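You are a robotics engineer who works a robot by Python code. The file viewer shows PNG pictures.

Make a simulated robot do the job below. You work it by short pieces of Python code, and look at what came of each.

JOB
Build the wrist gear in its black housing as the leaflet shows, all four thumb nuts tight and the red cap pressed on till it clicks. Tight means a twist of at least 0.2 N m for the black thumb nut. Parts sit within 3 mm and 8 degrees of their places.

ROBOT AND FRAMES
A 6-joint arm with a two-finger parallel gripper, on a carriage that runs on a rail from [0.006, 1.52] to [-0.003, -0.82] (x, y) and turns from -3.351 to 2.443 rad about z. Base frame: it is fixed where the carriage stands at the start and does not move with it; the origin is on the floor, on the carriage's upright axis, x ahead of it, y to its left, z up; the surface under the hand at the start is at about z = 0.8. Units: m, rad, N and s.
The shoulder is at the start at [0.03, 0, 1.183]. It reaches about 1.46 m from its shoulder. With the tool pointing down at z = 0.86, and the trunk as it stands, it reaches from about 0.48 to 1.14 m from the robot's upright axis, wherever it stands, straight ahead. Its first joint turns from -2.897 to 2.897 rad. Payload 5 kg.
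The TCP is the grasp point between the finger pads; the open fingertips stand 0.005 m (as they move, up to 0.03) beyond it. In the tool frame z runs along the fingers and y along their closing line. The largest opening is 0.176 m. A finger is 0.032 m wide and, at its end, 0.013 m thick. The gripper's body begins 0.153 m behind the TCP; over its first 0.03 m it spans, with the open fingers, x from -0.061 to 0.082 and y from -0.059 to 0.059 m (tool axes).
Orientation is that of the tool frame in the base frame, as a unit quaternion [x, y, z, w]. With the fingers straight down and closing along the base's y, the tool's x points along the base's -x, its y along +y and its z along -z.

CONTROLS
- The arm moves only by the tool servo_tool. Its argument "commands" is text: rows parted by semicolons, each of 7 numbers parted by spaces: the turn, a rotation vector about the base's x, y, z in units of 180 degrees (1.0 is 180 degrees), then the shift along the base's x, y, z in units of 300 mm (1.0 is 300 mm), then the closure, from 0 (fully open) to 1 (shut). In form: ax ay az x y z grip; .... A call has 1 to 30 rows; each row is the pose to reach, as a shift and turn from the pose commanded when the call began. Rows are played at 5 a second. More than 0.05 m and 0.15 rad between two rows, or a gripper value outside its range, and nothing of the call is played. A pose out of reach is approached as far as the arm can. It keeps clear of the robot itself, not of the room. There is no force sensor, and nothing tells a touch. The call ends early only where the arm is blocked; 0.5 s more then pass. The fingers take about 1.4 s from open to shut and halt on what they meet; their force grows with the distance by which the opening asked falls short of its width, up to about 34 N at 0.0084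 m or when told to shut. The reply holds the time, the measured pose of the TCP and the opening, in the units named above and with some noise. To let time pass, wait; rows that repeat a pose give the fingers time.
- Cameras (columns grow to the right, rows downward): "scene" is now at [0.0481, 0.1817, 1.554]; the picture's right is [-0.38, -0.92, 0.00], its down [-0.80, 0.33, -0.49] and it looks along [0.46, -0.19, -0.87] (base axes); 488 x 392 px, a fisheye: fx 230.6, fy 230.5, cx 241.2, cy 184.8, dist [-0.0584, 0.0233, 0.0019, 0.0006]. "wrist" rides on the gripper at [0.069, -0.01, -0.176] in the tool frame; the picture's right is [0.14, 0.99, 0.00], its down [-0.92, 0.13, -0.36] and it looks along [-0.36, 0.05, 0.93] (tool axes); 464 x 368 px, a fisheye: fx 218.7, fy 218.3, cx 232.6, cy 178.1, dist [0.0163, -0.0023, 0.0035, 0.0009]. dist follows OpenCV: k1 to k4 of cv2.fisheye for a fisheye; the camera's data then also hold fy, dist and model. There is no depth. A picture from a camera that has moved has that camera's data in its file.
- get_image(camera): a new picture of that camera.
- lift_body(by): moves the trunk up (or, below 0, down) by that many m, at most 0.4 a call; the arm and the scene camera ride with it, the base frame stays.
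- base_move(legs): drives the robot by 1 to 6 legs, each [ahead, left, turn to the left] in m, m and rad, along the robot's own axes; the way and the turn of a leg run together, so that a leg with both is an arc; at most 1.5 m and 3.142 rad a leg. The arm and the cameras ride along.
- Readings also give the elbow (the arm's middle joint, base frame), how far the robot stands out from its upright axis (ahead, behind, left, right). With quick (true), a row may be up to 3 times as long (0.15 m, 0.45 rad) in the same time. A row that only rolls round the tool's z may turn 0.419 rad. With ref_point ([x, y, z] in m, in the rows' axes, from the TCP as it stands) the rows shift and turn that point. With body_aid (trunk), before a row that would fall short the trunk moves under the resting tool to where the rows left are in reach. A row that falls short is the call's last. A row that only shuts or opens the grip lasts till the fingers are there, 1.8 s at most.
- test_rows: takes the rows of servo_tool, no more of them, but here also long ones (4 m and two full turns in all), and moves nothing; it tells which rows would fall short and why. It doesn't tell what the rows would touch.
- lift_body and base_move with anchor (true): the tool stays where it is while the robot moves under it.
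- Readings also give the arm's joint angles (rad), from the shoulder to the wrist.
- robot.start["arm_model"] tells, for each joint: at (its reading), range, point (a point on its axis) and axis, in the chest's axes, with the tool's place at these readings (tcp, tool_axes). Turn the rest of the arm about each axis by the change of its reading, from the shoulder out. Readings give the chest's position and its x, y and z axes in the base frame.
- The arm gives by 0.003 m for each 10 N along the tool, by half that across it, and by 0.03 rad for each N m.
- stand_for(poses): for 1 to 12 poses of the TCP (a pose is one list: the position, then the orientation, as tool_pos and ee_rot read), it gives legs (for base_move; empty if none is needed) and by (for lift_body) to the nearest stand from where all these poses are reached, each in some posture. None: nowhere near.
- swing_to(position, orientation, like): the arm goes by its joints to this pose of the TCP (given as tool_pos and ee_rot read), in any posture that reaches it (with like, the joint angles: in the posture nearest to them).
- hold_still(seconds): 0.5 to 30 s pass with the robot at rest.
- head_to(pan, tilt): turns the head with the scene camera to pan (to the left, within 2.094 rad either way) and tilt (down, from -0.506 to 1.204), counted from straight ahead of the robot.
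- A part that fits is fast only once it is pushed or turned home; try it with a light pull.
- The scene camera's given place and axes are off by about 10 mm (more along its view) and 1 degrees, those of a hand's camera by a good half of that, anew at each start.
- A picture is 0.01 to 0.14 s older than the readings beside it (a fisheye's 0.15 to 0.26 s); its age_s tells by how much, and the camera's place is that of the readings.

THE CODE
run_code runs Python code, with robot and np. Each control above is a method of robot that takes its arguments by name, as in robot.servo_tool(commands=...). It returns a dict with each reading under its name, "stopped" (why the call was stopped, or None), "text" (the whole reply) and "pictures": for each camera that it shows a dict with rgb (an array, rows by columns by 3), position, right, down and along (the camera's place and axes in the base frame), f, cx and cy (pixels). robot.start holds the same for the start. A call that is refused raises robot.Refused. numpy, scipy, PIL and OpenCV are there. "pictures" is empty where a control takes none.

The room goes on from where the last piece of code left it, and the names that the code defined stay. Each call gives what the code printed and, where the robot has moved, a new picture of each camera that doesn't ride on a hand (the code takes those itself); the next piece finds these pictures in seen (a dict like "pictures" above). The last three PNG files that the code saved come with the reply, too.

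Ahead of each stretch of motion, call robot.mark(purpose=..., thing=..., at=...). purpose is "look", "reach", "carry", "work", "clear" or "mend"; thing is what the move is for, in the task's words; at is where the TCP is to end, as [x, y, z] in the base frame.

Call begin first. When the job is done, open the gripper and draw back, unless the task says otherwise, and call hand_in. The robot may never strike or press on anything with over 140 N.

Request:
begin()

```text
The code runs in /workdir/runs/start0.
t: 0.0
tool_pos: [0.6854, -0.1404, 1.096]
ee_rot: [0.0, 1.0, 0.001, 0.0]
grip_width: 0.1759
joint angles: [0.211, 0.449, 0.0, 1.963, 0.0, 0.731, -0.211]
elbow: [0.3443, -0.066, 1.7464]
trunk travel left (down, up): [-0.15, 0.2]
robot x, y, heading: [0.0032, 0.0011, -0.005]
stands out: [0.75, 0.247, 1.75, 1.051]
chest position: [-0.0002, 0.0011, 1.1824]
chest axes: [[1.0, 0.0, 0.0], [0.0, 1.0, 0.0], [0.0, 0.0, 1.0]]
head pan, tilt: [-0.394, 1.054]
at 0 s; pictures: scene
```

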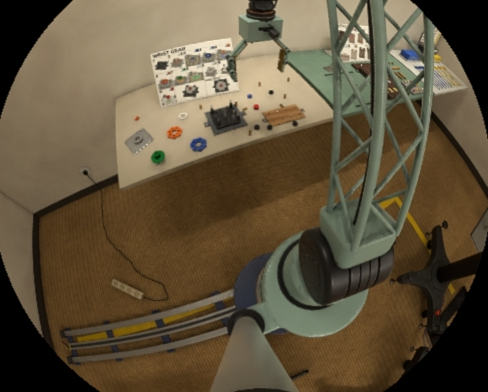

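```python
from PIL import Image
import cv2, json
print(robot.start.keys())
print(robot.start['text'] if 'text' in robot.start else '')
print(robot.start['arm_model'])
s = robot.get_image(camera='scene')
w = robot.get_image(camera='wrist')
print(s['text'])
S = s['pictures']['scene']; W = w['pictures']['wrist']
for P in (S,W):
    print({k:v for k,v in P.items() if k!='rgb'})
def up(rgb, box=None, k=3, name='a.png'):
    im = Image.fromarray(rgb)
    if box: im = im.crop(box)
    im = im.resize((int(im.width*k), int(im.height*k)), Image.LANCZOS)
    im.save(name)
up(S['rgb'], (100,20,340,190), 5, 's0.png')
up(W['rgb'], None, 3, 'w0.png')
```

```text
dict_keys(['stopped', 'text', 't', 'tool_pos', 'ee_rot', 'grip_width', 'joint angles', 'elbow', 'trunk travel left (down, up)', 'robot x, y, heading', 'stands out', 'chest position', 'chest axes', 'head pan, tilt', 'pictures', 'arm_model'])
t: 0.0
tool_pos: [0.6854, -0.1404, 1.096]
ee_rot: [0.0, 1.0, 0.001, 0.0]
grip_width: 0.1759
joint angles: [0.211, 0.449, 0.0, 1.963, 0.0, 0.731, -0.211]
elbow: [0.3443, -0.066, 1.7464]
trunk travel left (down, up): [-0.15, 0.2]
robot x, y, heading: [0.0032, 0.0011, -0.005]
stands out: [0.75, 0.247, 1.75, 1.051]
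chest position: [-0.0002, 0.0011, 1.1824]
chest axes: [[1.0, 0.0, 0.0], [0.0, 1.0, 0.0], [0.0, 0.0, 1.0]]
head pan, tilt: [-0.394, 1.054]
{'at': [0.21101, 0.44803, 0.0, 1.9628, 0.0, 0.73077, -0.21101], 'range': [[-2.86234, 2.86234], [-1.46608, 2.05949], [0.0, 0.0], [0.03491, 2.56563], [-2.86234, 2.86234], [-2.00713, 2.00713], [-3.00197, 3.00197]], 'point': [[0.03, 0.0, -0.178], [0.03, 0.0, 0.0], [0.1126, -0.0177, 0.1756], [0.3448, -0.0674, 0.566], [0.4758, -0.0955, 0.4839], [0.6846, -0.1402, 0.2457], [0.6846, -0.1402, 0.1757]], 'axis': [[0.0, 0.0, -1.0], [0.2095, 0.9778, 0.0], [0.0, 0.0, 0.0], [0.2095, 0.9778, 0.0], [0.6526, -0.1398, -0.7447], [0.2095, 0.9778, 0.0], [-0.0001, 0.0, -1.0]], 'slides': [False, False, False, False, False, False, False], 'tcp': [0.6845, -0.1402, -0.0873], 'tool_axes': [[-1.0, 0.0, 0.0001], [0.0, 1.0, 0.0], [-0.0001, 0.0, -1.0]]}
taken
{'position': array([0.0481, 0.1817, 1.554 ]), 'right': array([-0.3841, -0.9233,  0.    ]), 'down': array([-0.8024,  0.3338, -0.4947]), 'along': array([ 0.4567, -0.19  , -0.8691]), 'f': 230.6, 'cx': 241.2, 'cy': 184.8, 'fy': 230.5, 'dist': array([-0.0584,  0.0233,  0.0019,  0.0006]), 'model': 'fisheye', 'age_s': 0.218}
{'position': array([ 0.6152, -0.151 ,  1.2721]), 'right': array([-0.1376,  0.9905, -0.0016]), 'down': array([0.9232, 0.1288, 0.3619]), 'along': array([ 0.3587,  0.0483, -0.9322]), 'f': 218.7, 'cx': 232.6, 'cy': 178.1, 'fy': 218.3, 'dist': array([ 0.0163, -0.0023,  0.0035,  0.0009]), 'model': 'fisheye', 'age_s': 0.219}
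at 0 s; pictures: s0.png, w0.png
```

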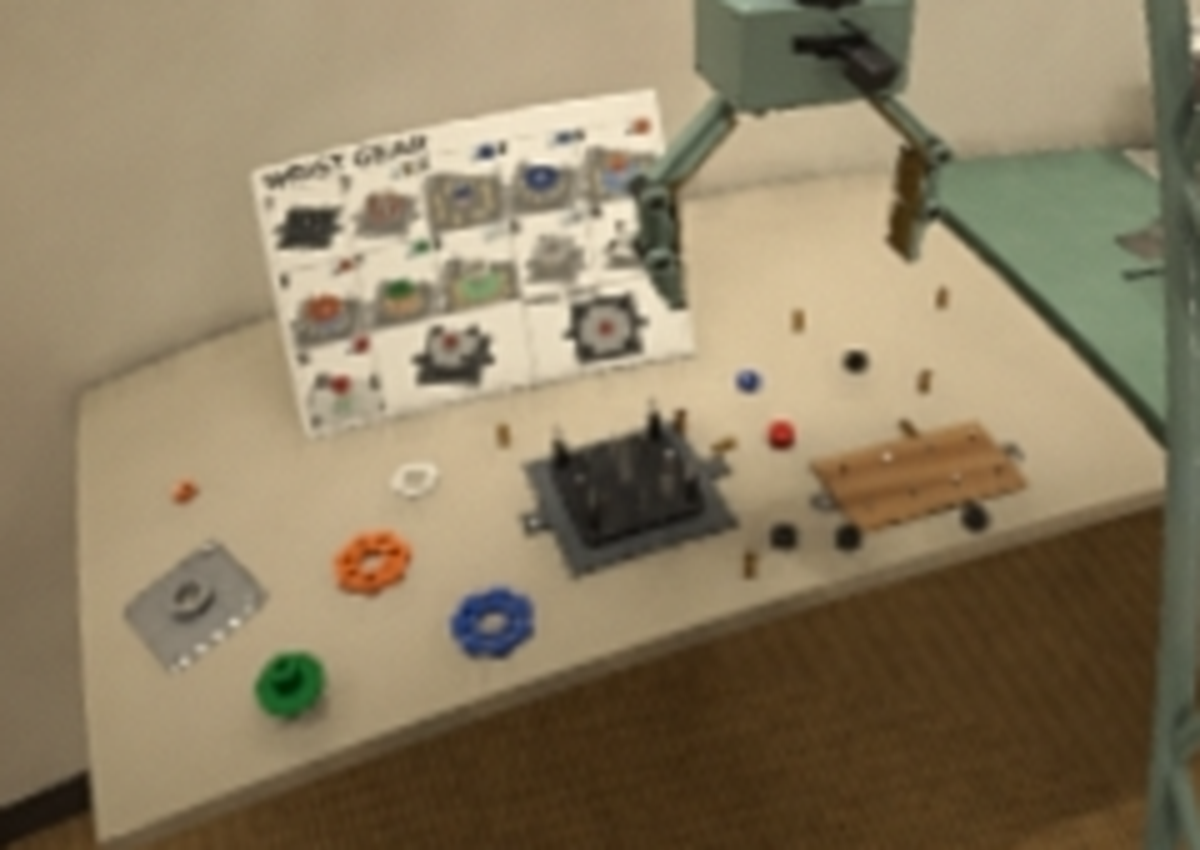

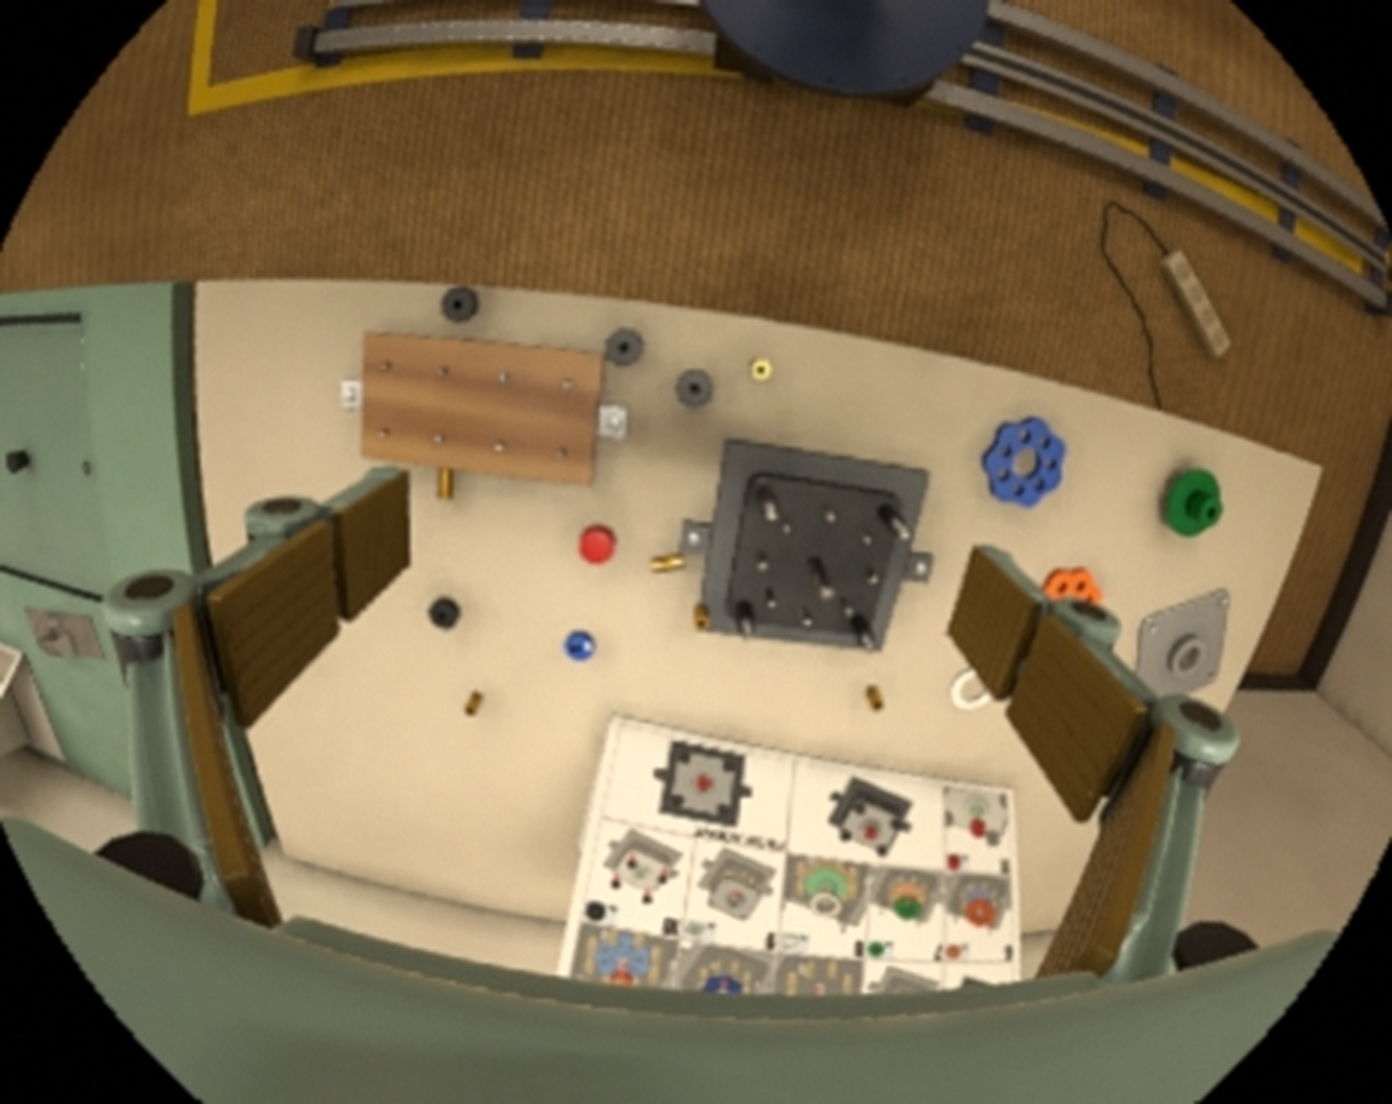

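```python
from scipy.spatial.transform import Rotation as Rot
from scipy import ndimage as ndi
from PIL import ImageDraw
def camR(P): return np.stack([np.array(P['right'],float),np.array(P['down'],float),np.array(P['along'],float)],1)
def proj(P, X):
    X=np.asarray(X,float); c=(X-P['position'])@camR(P)
    r=np.hypot(c[...,0],c[...,1]); th=np.arctan2(r,c[...,2]); k=P['dist']
    td=th*(1+k[0]*th**2+k[1]*th**4+k[2]*th**6+k[3]*th**8)
    sc=td/np.maximum(r,1e-12)
    return np.stack([P['cx']+P['f']*c[...,0]*sc, P['cy']+P['fy']*c[...,1]*sc],-1)
def ray(P,uv):
    uv=np.asarray(uv,float); x=(uv[...,0]-P['cx'])/P['f']; y=(uv[...,1]-P['cy'])/P['fy']
    td=np.hypot(x,y); th=td.copy(); k=P['dist']
    for _ in range(12):
        f=th*(1+k[0]*th**2+k[1]*th**4+k[2]*th**6+k[3]*th**8)-td
        th=th-f/(1+3*k[0]*th**2+5*k[1]*th**4+7*k[2]*th**6+9*k[3]*th**8)
    s=np.sin(th)/np.maximum(td,1e-12)
    return np.stack([x*s,y*s,np.cos(th)],-1)@camR(P).T
def onz(P,uv,z):
    d=ray(P,uv); t=(z-P['position'][2])/d[...,2]
    return P['position']+d*t[...,None]
def sample(P,X,interp=cv2.INTER_CUBIC):
    uv=proj(P,X).astype(np.float32)
    return cv2.remap(np.asarray(P['rgb'],np.float32),uv[...,0],uv[...,1],interp)
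def ortho(P,xr,yr,z,res):
    # picture: up = +x, left = +y
    xs=np.arange(xr[1],xr[0],-res); ys=np.arange(yr[1],yr[0],-res)
    X=np.stack(np.broadcast_arrays(xs[:,None],ys[None,:],z),-1)
    return sample(P,X)
def save(a,name,gamma=1.0,gain=1.0):
    a=np.clip(np.asarray(a,np.float32)*gain/255,0,1)**gamma*255
    Image.fromarray(a.astype(np.uint8)).save(name)
def gridded(a,xr,yr,res,step=0.05,gamma=1.0):
    a=np.clip(a/255,0,1)**gamma*255
    im=Image.fromarray(a.astype(np.uint8)); d=ImageDraw.Draw(im,'RGBA')
    for x in np.arange(np.ceil(xr[0]/step)*step,xr[1],step):
        r=(xr[1]-x)/res; d.line([(0,r),(im.width,r)],fill=(0,255,255,60)); d.text((2,r),'%.3f'%x,fill=(255,0,0,255))
    for y in np.arange(np.ceil(yr[0]/step)*step,yr[1],step):
        c=(yr[1]-y)/res; d.line([(c,0),(c,im.height)],fill=(0,255,255,60)); d.text((c+2,2),'%.3f'%y,fill=(255,0,0,255))
    return im
def shot(cam='wrist',n=1):
    Ps=[robot.get_image(camera=cam)['pictures'][cam] for _ in range(n)]
    P=dict(Ps[-1]); P['rgb']=np.mean([p['rgb'].astype(np.float32) for p in Ps],0)
    for k in ('position','right','down','along'): P[k]=np.mean([np.array(p[k],float) for p in Ps],0)
    P['poses']=[(p['position'],p['along']) for p in Ps]
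    return P
S0=shot('scene',8); W0=shot('wrist',8)
print(W0['poses'])
xr=(0.55,1.15); yr=(-0.5,0.55)
gridded(ortho(S0,xr,yr,0.8,0.00075),xr,yr,0.00075).save('so.png')
gridded(ortho(W0,xr,yr,0.8,0.00075),xr,yr,0.00075).save('wo.png')
```

```text
[(array([ 0.6152, -0.151 ,  1.2721]), array([ 0.3587,  0.0483, -0.9322])), (array([ 0.6152, -0.151 ,  1.2721]), array([ 0.3587,  0.0483, -0.9322])), (array([ 0.6152, -0.151 ,  1.2721]), array([ 0.3587,  0.0483, -0.9322])), (array([ 0.6152, -0.151 ,  1.2721]), array([ 0.3587,  0.0483, -0.9322])), (array([ 0.6152, -0.151 ,  1.2721]), array([ 0.3587,  0.0483, -0.9322])), (array([ 0.6152, -0.151 ,  1.2721]), array([ 0.3587,  0.0483, -0.9322])), (array([ 0.6152, -0.151 ,  1.2721]), array([ 0.3587,  0.0483, -0.9322])), (array([ 0.6152, -0.151 ,  1.2721]), array([ 0.3587,  0.0483, -0.9322]))]
at 0 s; pictures: so.png, wo.png
```

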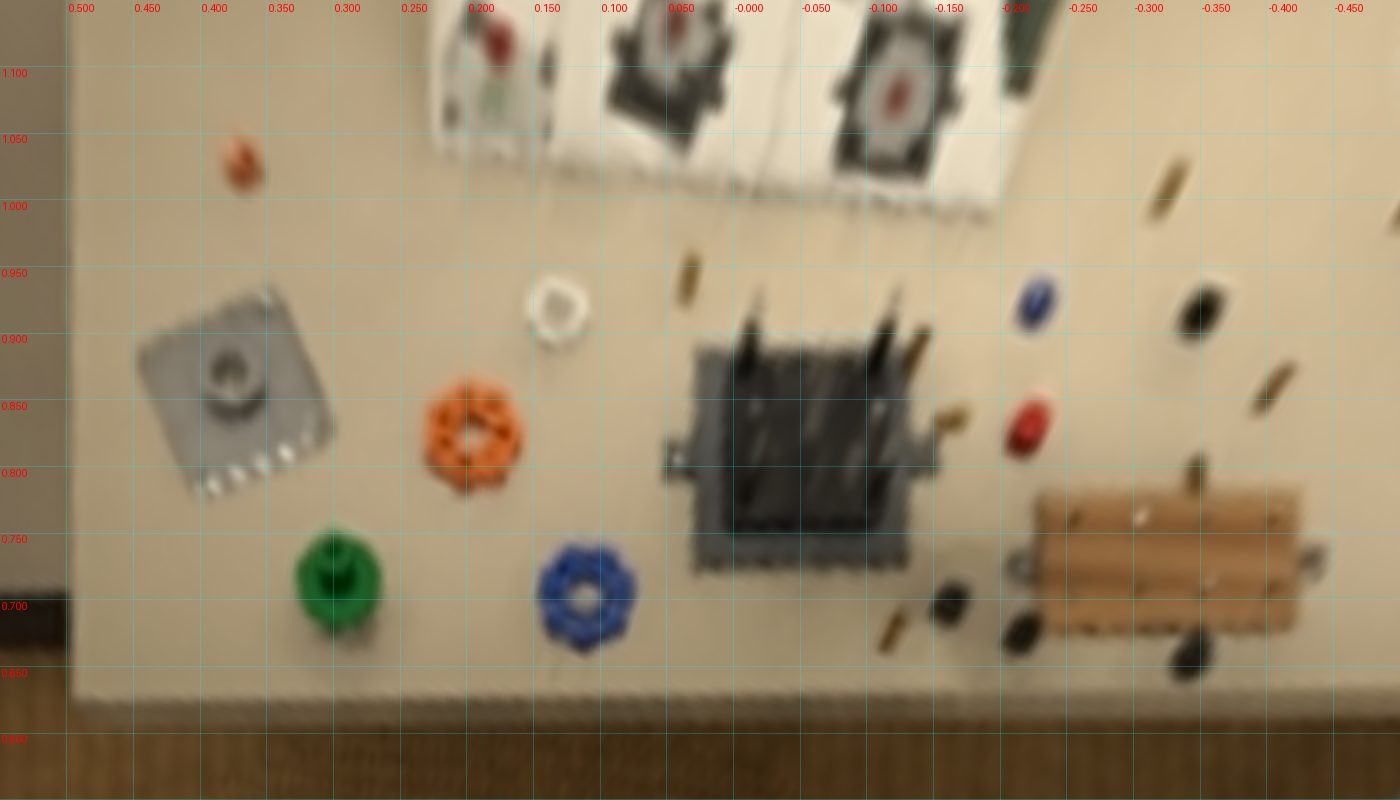

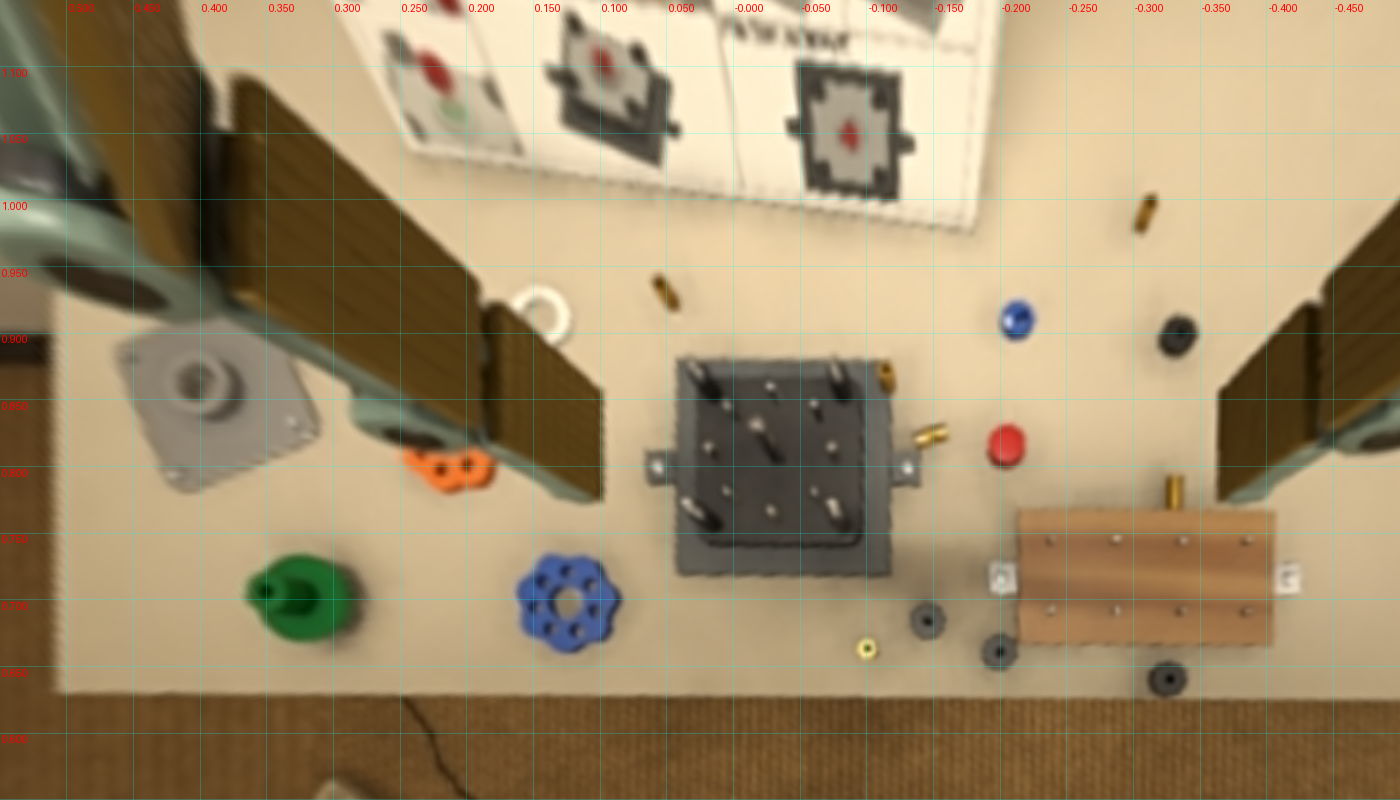

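```python
def crop(P,box,k,name,gamma=1.0):
    a=np.clip(np.asarray(P['rgb'],np.float32)/255,0,1)**gamma*255
    im=Image.fromarray(a.astype(np.uint8)).crop(box); im=im.resize((int(im.width*k),int(im.height*k)),Image.BICUBIC); im.save(name)
# leaflet corners in scene
BL=onz(S0,np.array([100+306/5-.5,20+437/5-.5]),0.8); BR=onz(S0,np.array([100+695/5-.5,20+353/5-.5]),0.8)
print(BL,BR,np.linalg.norm(BL-BR))
u=(BR-BL)/np.linalg.norm(BR-BL)
def hitplane(P,uv,p0,n):
    d=ray(P,np.array(uv,float)); return P['position']+d*((p0-P['position'])@n)/(d@n)
TL=hitplane(S0,[100+252/5-.5,20+168/5-.5],BL,u); TR=hitplane(S0,[100+655/5-.5,20+90/5-.5],BR,u)
print(TL,TR,np.linalg.norm(TL-BL),np.linalg.norm(TR-BR))
def planeimg(P,o,eu,ev,w,h,res):
    a=np.arange(0,w,res); b=np.arange(0,h,res)
    X=o+a[None,:,None]*eu+b[:,None,None]*ev
    return sample(P,X)
v=(BR-TR); v/=np.linalg.norm(v)
print(v)
save(planeimg(S0,BL-v*0.33-u*0.02,u,v,0.47,0.35,0.0004),'l0.png')
o2=np.array([1.04,0.245,0.8])
save(planeimg(W0,o2-v*0.33-u*0.02,u,v,0.47,0.35,0.0004),'l1.png')
```

```text
[1.04361947 0.22705653 0.8       ] [ 0.99139454 -0.19499305  0.8       ] 0.42526849637857556
[1.20308513 0.20732405 1.0609375 ] [ 1.14418883 -0.21390001  1.06127586] 0.3064425664359555 0.30326332564267305
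[-0.50383375  0.06234501 -0.86154783]
at 0 s; pictures: l0.png, l1.png
```

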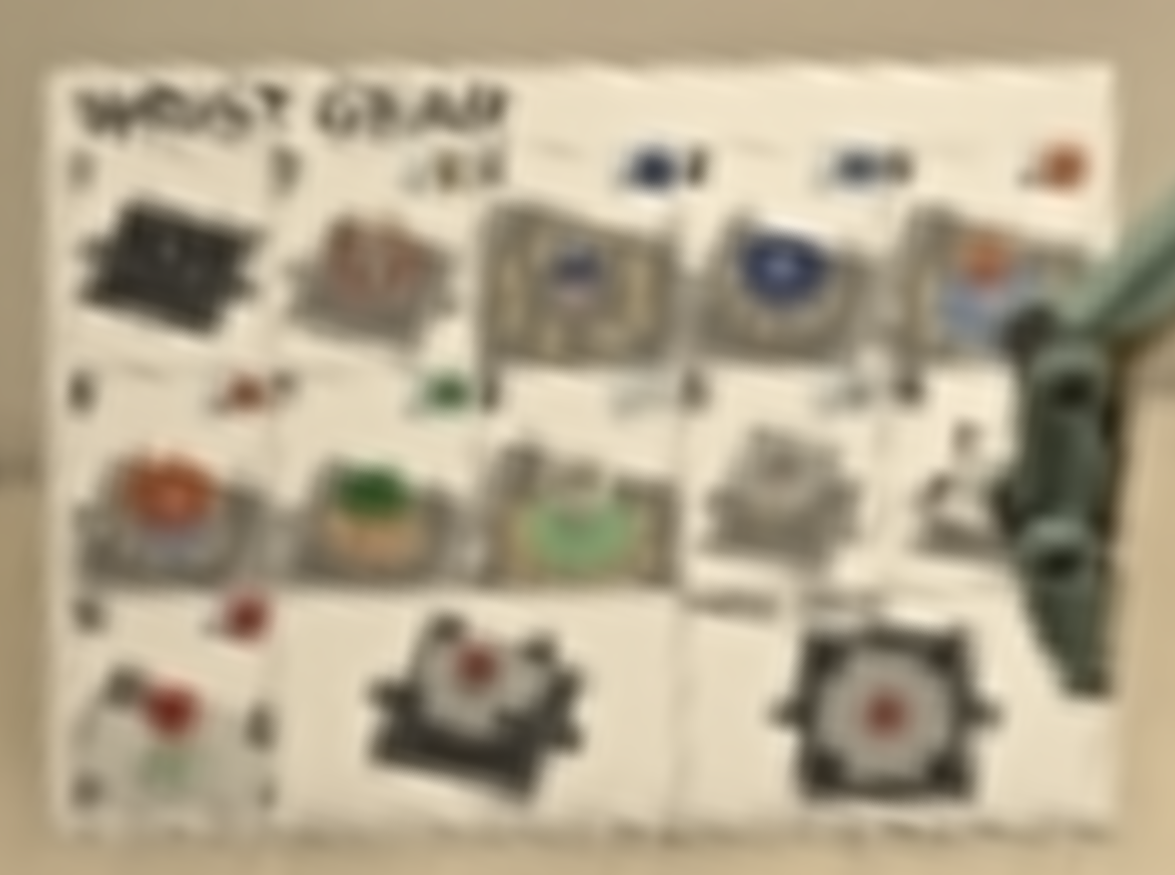

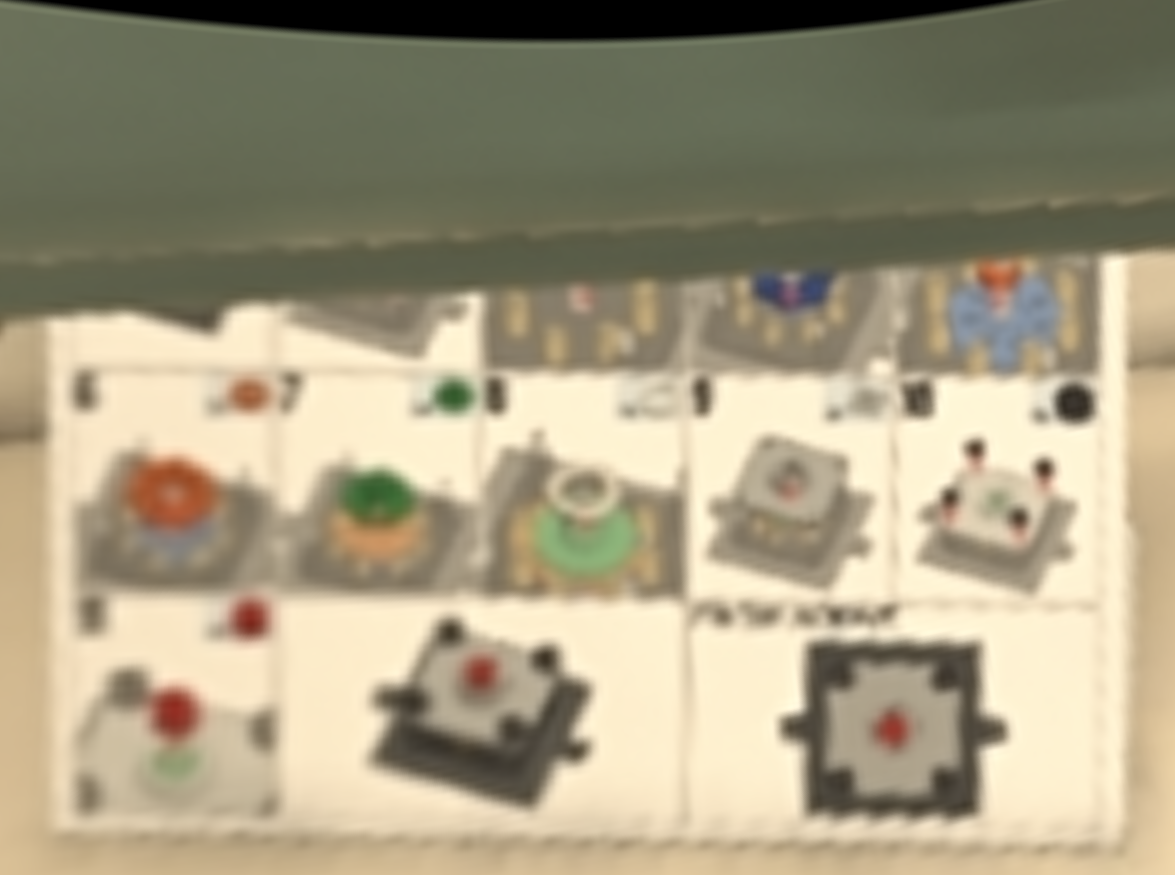

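```python
print({k:v for k,v in w.items() if k not in('pictures',)})
R0=np.diag([-1.,1.,-1.])
def Rz(a): return Rot.from_euler('z',a,degrees=True).as_matrix()
def Ry(a): return Rot.from_euler('y',a,degrees=True).as_matrix()
def Rx(a): return Rot.from_euler('x',a,degrees=True).as_matrix()
def ori(yaw=0,pitch=0,roll=0):
    # pitch>0: fingers lean away from the camera side (towards +x at yaw 0)
    return Rz(yaw)@Ry(-pitch)@Rx(roll)@R0
WMAX=0.176
class St: pass
st=St(); st.p=np.array([0.6850,-0.1400,1.0955]); st.R=R0.copy(); st.g=0.0; st.last=robot.start; st.log=[]
def fmt(rows,p0,Rs):
    out=[]
    for p,R,g in rows:
        rv=Rot.from_matrix(R@Rs.T).as_rotvec()/np.pi; d=(p-p0)/0.3
        out.append(' '.join('%.6f'%v for v in (*rv,*d,g)))
    return '; '.join(out)
def seg(p0,Ra,g0,p1,Rb,g1,v=0.04,w=0.12,n=None,ease=True):
    rv=Rot.from_matrix(Rb@Ra.T).as_rotvec(); L=np.linalg.norm(p1-p0); A=np.linalg.norm(rv)
    if n is None: n=max(1,int(np.ceil(max(L/v,A/w)*(1.2 if ease else 1))))
    t=np.arange(1,n+1)/n
    if ease and n>2: t=0.6*t+0.4*(3*t**2-2*t**3)
    return [(p0+(p1-p0)*s,Rot.from_rotvec(rv*s).as_matrix()@Ra,g0+(g1-g0)*s) for s in t]
lp=np.array([1.14,0.0,0.99]); ln=np.cross(v,u); ln*=np.sign(ln[2]); print(ln)
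Rl=ori(-7,50)
mount_p=np.array([0.069,-0.01,-0.176]); mount_R=R0.T@camR(W0)
pl=np.array([1.095,0.015,1.05])
print('clearance',(pl+Rl[:,2]*0.005-BL)@ln, (pl+Rl[:,2]*0.005-o2)@ln)
Pv=dict(W0); Pv['position']=pl+Rl@mount_p; Rc=Rl@mount_R; Pv['right'],Pv['down'],Pv['along']=Rc.T
save(planeimg(Pv,o2-v*0.33-u*0.02,u,v,0.47,0.35,0.0008),'lv.png')
print(robot.test_rows(commands=fmt([(pl,Rl,0)],st.p,st.R))['text'])
```

```text
{'stopped': None, 'text': 'taken', 'taken': ''}
[-0.85502665  0.10580206  0.50767642]
clearance 0.055619809161317424 0.050626605817287146
every row is in reach
at 0 s; pictures: scene, lv.png
```

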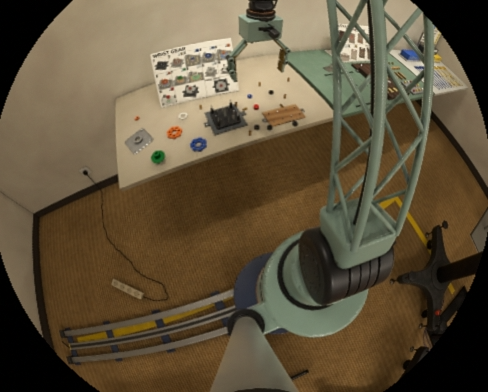

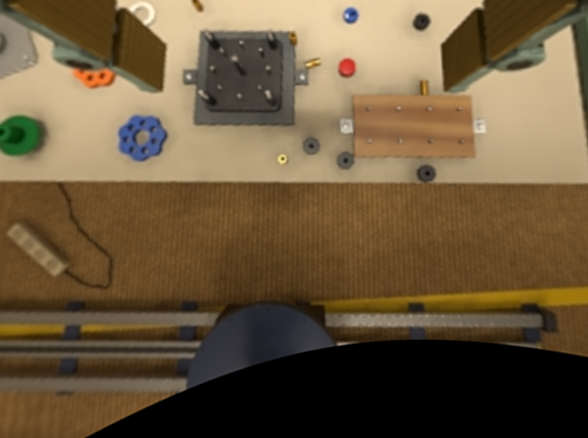

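```python
def play(rows,verbose=True):
    r=None
    for i in range(0,len(rows),30):
        ch=rows[i:i+30]
        r=robot.servo_tool(commands=fmt(ch,st.p,st.R))
        st.p,st.R,st.g=ch[-1][0].copy(),ch[-1][1].copy(),ch[-1][2]; st.last=r
        st.log.append((st.p.copy(),st.R.copy(),st.g,{k:v for k,v in r.items() if k not in('pictures',)}))
        e=np.array(r['tool_pos'])-st.p; er=Rot.from_matrix(Rot.from_quat(r['ee_rot']).as_matrix()@st.R.T).as_rotvec()
        if verbose or r['stopped']: print('t',r['t'],'pos',r['tool_pos'],'err mm',np.round(e*1e3,1),'rot err',np.round(np.degrees(er),2),'w',r['grip_width'],'stopped',r['stopped'])
        if r['stopped']: print(r['text']); break
    return r
def go(p,R=None,g=None,**k):
    return play(seg(st.p,st.R,st.g,np.array(p,float),st.R if R is None else R,st.g if g is None else g,**k))
views=[]
def look(n=6,tag=''):
    P=shot('wrist',n); P['cmd']=(st.p.copy(),st.R.copy(),st.g); P['meas']=(np.array(st.last['tool_pos']),Rot.from_quat(st.last['ee_rot']).as_matrix(),st.last['grip_width']); P['tag']=tag
    views.append(P); return P
W0=look(8,'start')
robot.mark(purpose='look',thing='housing and leaflet',at=[0.85,-0.04,0.99])
r=go([0.85,-0.04,0.99],ori(0,0)); print(r['text'], r['pictures'].keys())
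W1=look(8,'over housing')
robot.mark(purpose='look',thing='leaflet',at=[1.078,0.015,1.02])
r=go([1.078,0.015,1.02],ori(-7,45))
W2=look(12,'leaflet')
crop(W1,(0,0,464,368),3,'w1.png'); crop(W2,(0,0,464,368),3,'w2.png')
save(planeimg(W2,o2-v*0.33-u*0.02,u,v,0.47,0.35,0.0003),'l2.png')
for P in views: 
    Rm=P['meas'][1]; print(Rm.T@(P['position']-P['meas'][0]), P['cmd'][1].T@(P['position']-P['cmd'][0]), P['poses'][0],P['poses'][-1])
```

```text
t 1.9 pos [0.8503, -0.0403, 0.9895] err mm [ 0.3 -0.3 -0.5] rot err [-0.11  0.57  0.  ] w 0.1759 stopped None
t: 1.9
tool_pos: [0.8503, -0.0403, 0.9895]
ee_rot: [0.0, 1.0, -0.001, -0.005]
grip_width: 0.1759
joint angles: [0.047, 0.737, 0.0, 1.651, -0.005, 0.763, -0.044]
elbow: [0.4978, -0.0237, 1.6328]
joints allow a turn about the tool's z of: [2.967, -2.967]
trunk travel left (down, up): [-0.15, 0.2]
robot x, y, heading: [0.0032, 0.0011, -0.005]
stands out: [0.913, 0.247, 1.75, 1.051]
chest position: [-0.0004, 0.001, 1.1824]
chest axes: [[1.0, 0.0, 0.0002], [0.0, 1.0, 0.0001], [-0.0002, -0.0001, 1.0]]
head pan, tilt: [-0.394, 1.052] dict_keys([])
t 5.3 pos [1.0749, 0.0147, 1.0185] err mm [-3.1 -0.3 -1.5] rot err [0.2  0.13 0.25] w 0.1759 stopped None
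[ 0.0702     -0.01024778 -0.17612085] [ 0.0698 -0.011  -0.1766] (array([ 0.6152, -0.151 ,  1.2721]), array([ 0.3587,  0.0483, -0.9322])) (array([ 0.6152, -0.151 ,  1.2721]), array([ 0.3587,  0.0483, -0.9322]))
[ 0.06915448 -0.0105509  -0.17509648] [ 0.0671 -0.0105 -0.1753] (array([ 0.7829, -0.0505,  1.1653]), array([ 0.3506,  0.0456, -0.9354])) (array([ 0.7829, -0.0505,  1.1653]), array([ 0.3506,  0.0456, -0.9354]))
[ 0.06930931 -0.00917151 -0.17590438] [ 0.07204756 -0.01085313 -0.17712363] (array([0.9018, 0.0257, 1.0943]), array([ 0.9119, -0.0588, -0.4063])) (array([0.9018, 0.0257, 1.0943]), array([ 0.9119, -0.0588, -0.4063]))
at 5 s; pictures: scene, w1.png, w2.png, l2.png
```

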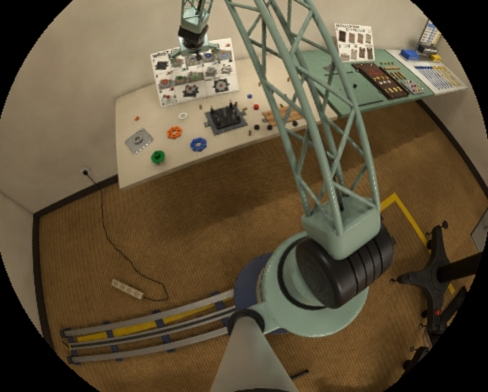

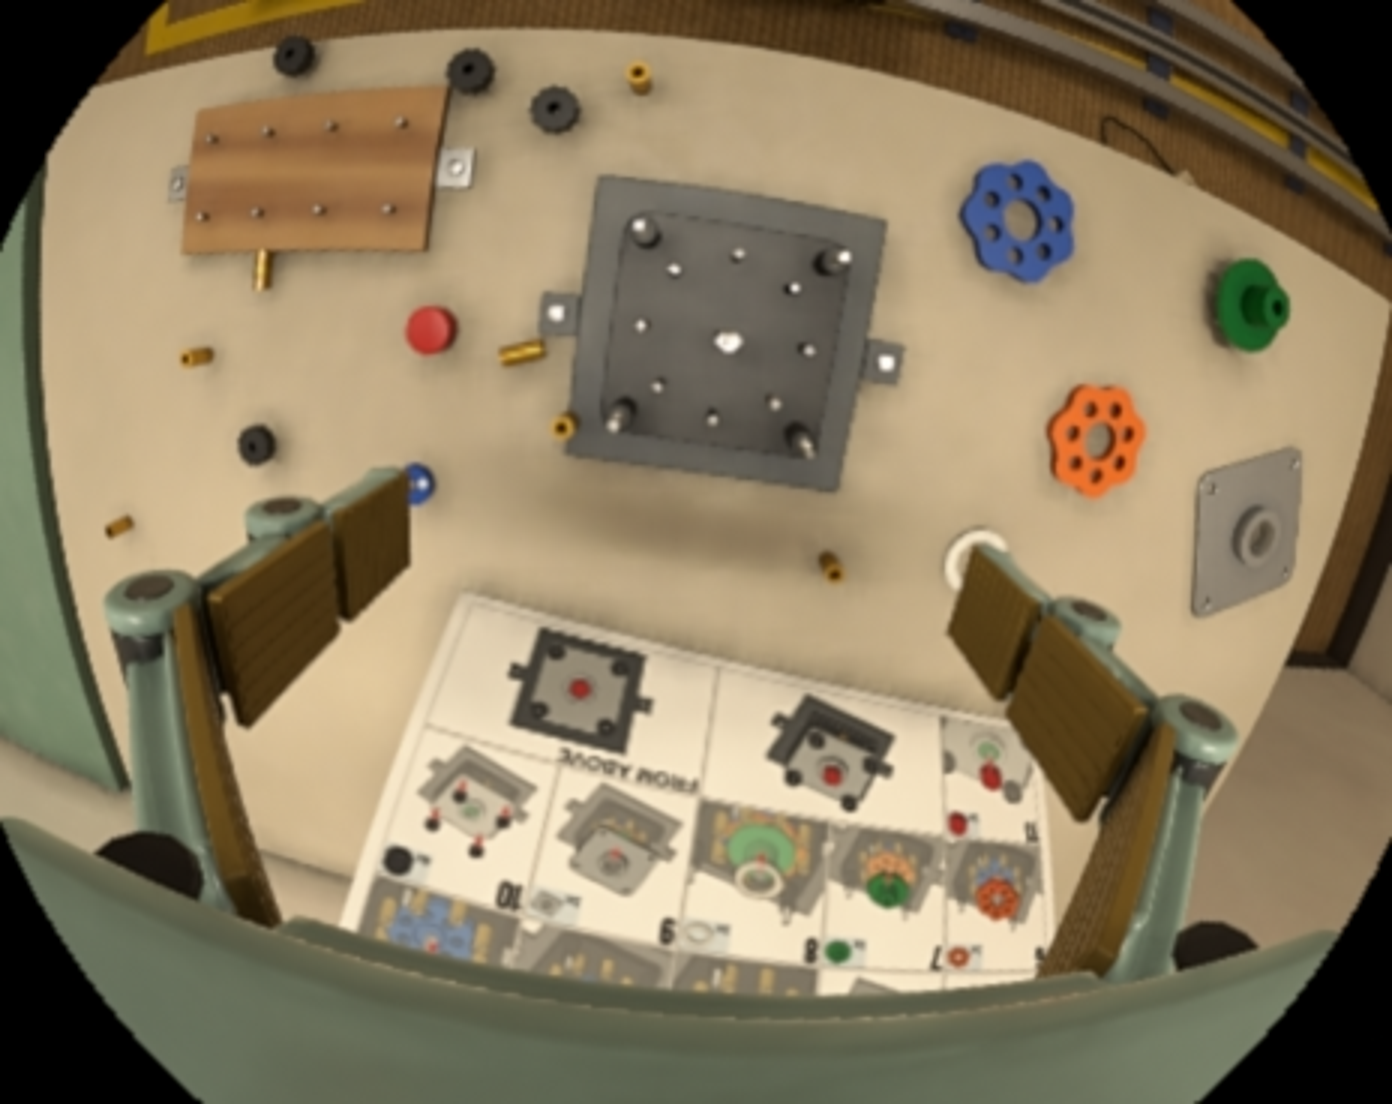

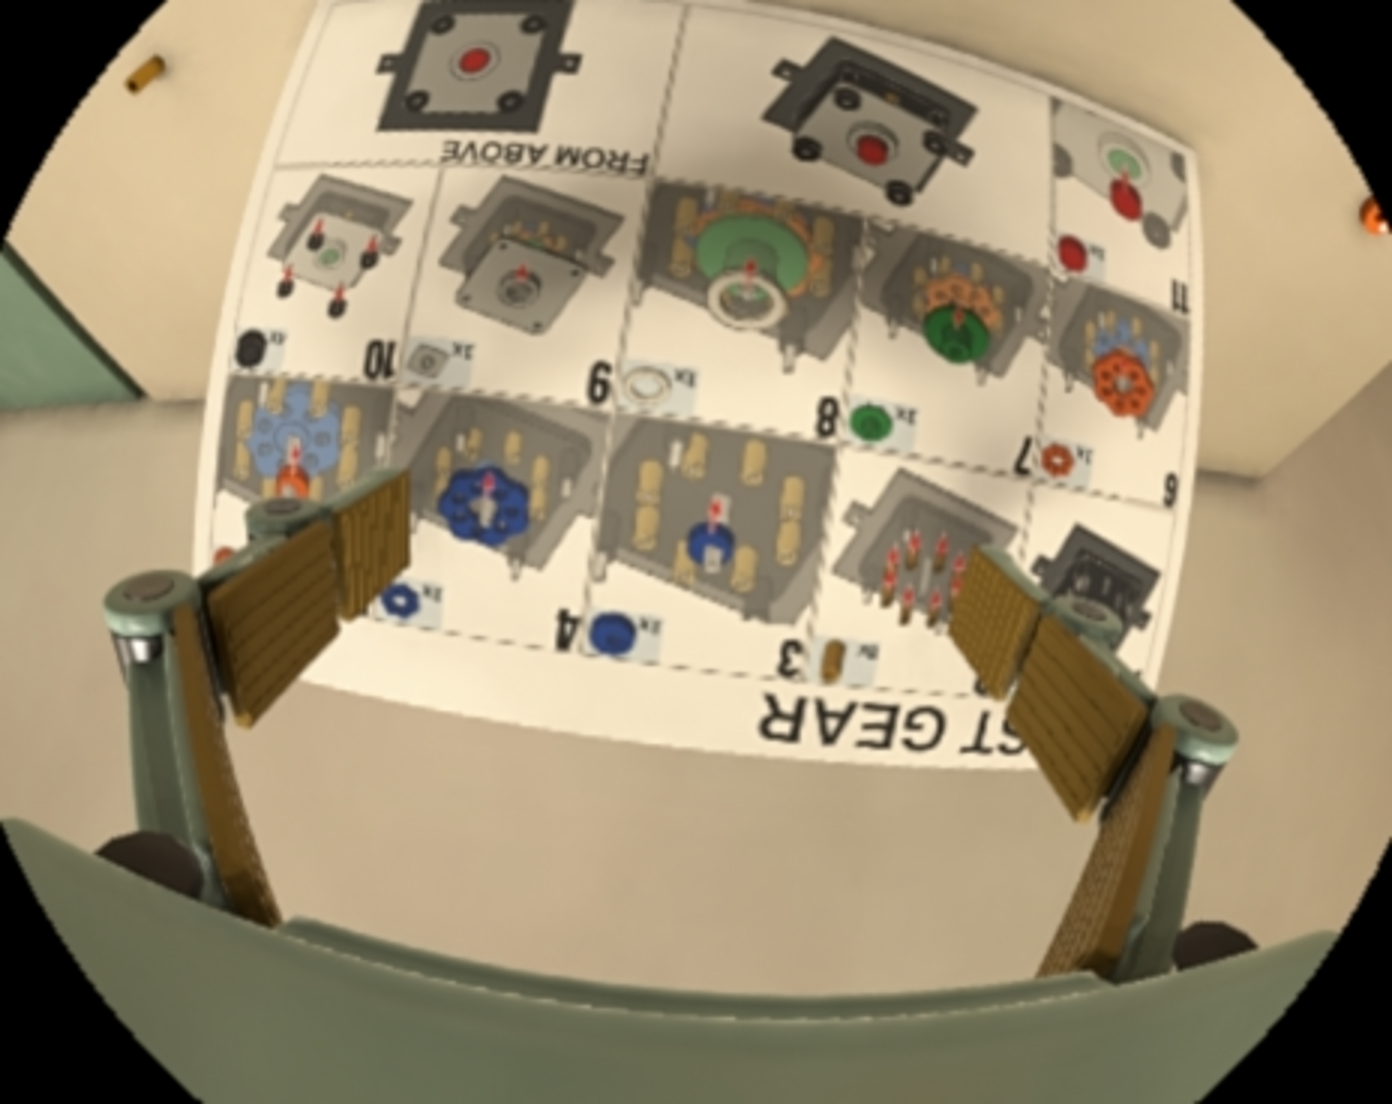

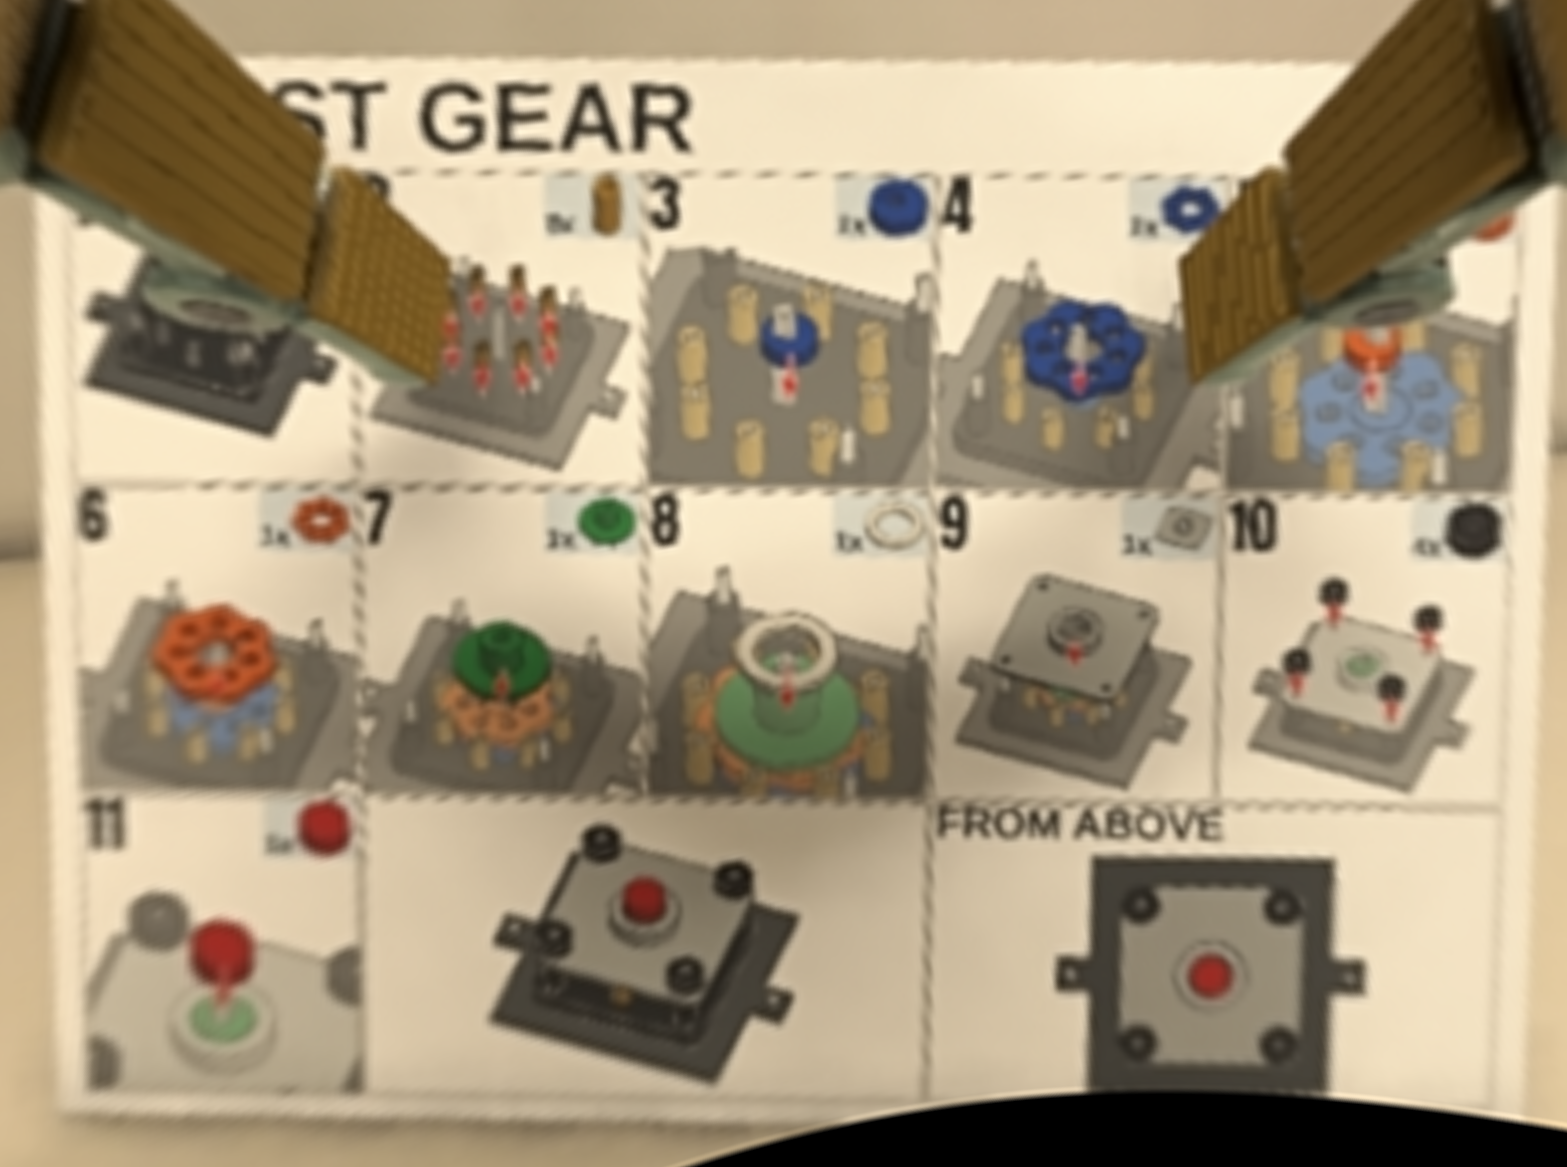

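```python
def sharp(P,sig=0.9,amt=1.2):
    Q=dict(P); a=np.asarray(P['rgb'],np.float32); Q['rgb']=a+amt*(a-cv2.GaussianBlur(a,(0,0),sig)); return Q
W2b=look(30,'leaflet2')
Q=sharp(W2b)
ol=o2-v*0.33-u*0.02
save(planeimg(Q,ol+u*0.185+v*0.045,u,v,0.28,0.105,0.00016),'l3.png')
save(planeimg(Q,ol+u*0.015+v*0.14,u,v,0.28,0.105,0.00016),'l4.png')
xr=(0.70,0.90); yr=(-0.14,0.06)
gridded(ortho(sharp(W1),xr,yr,0.82,0.00018),xr,yr,0.00018,0.02,0.7).save('h1.png')
```

```text
at 5 s; pictures: l3.png, l4.png, h1.png
```

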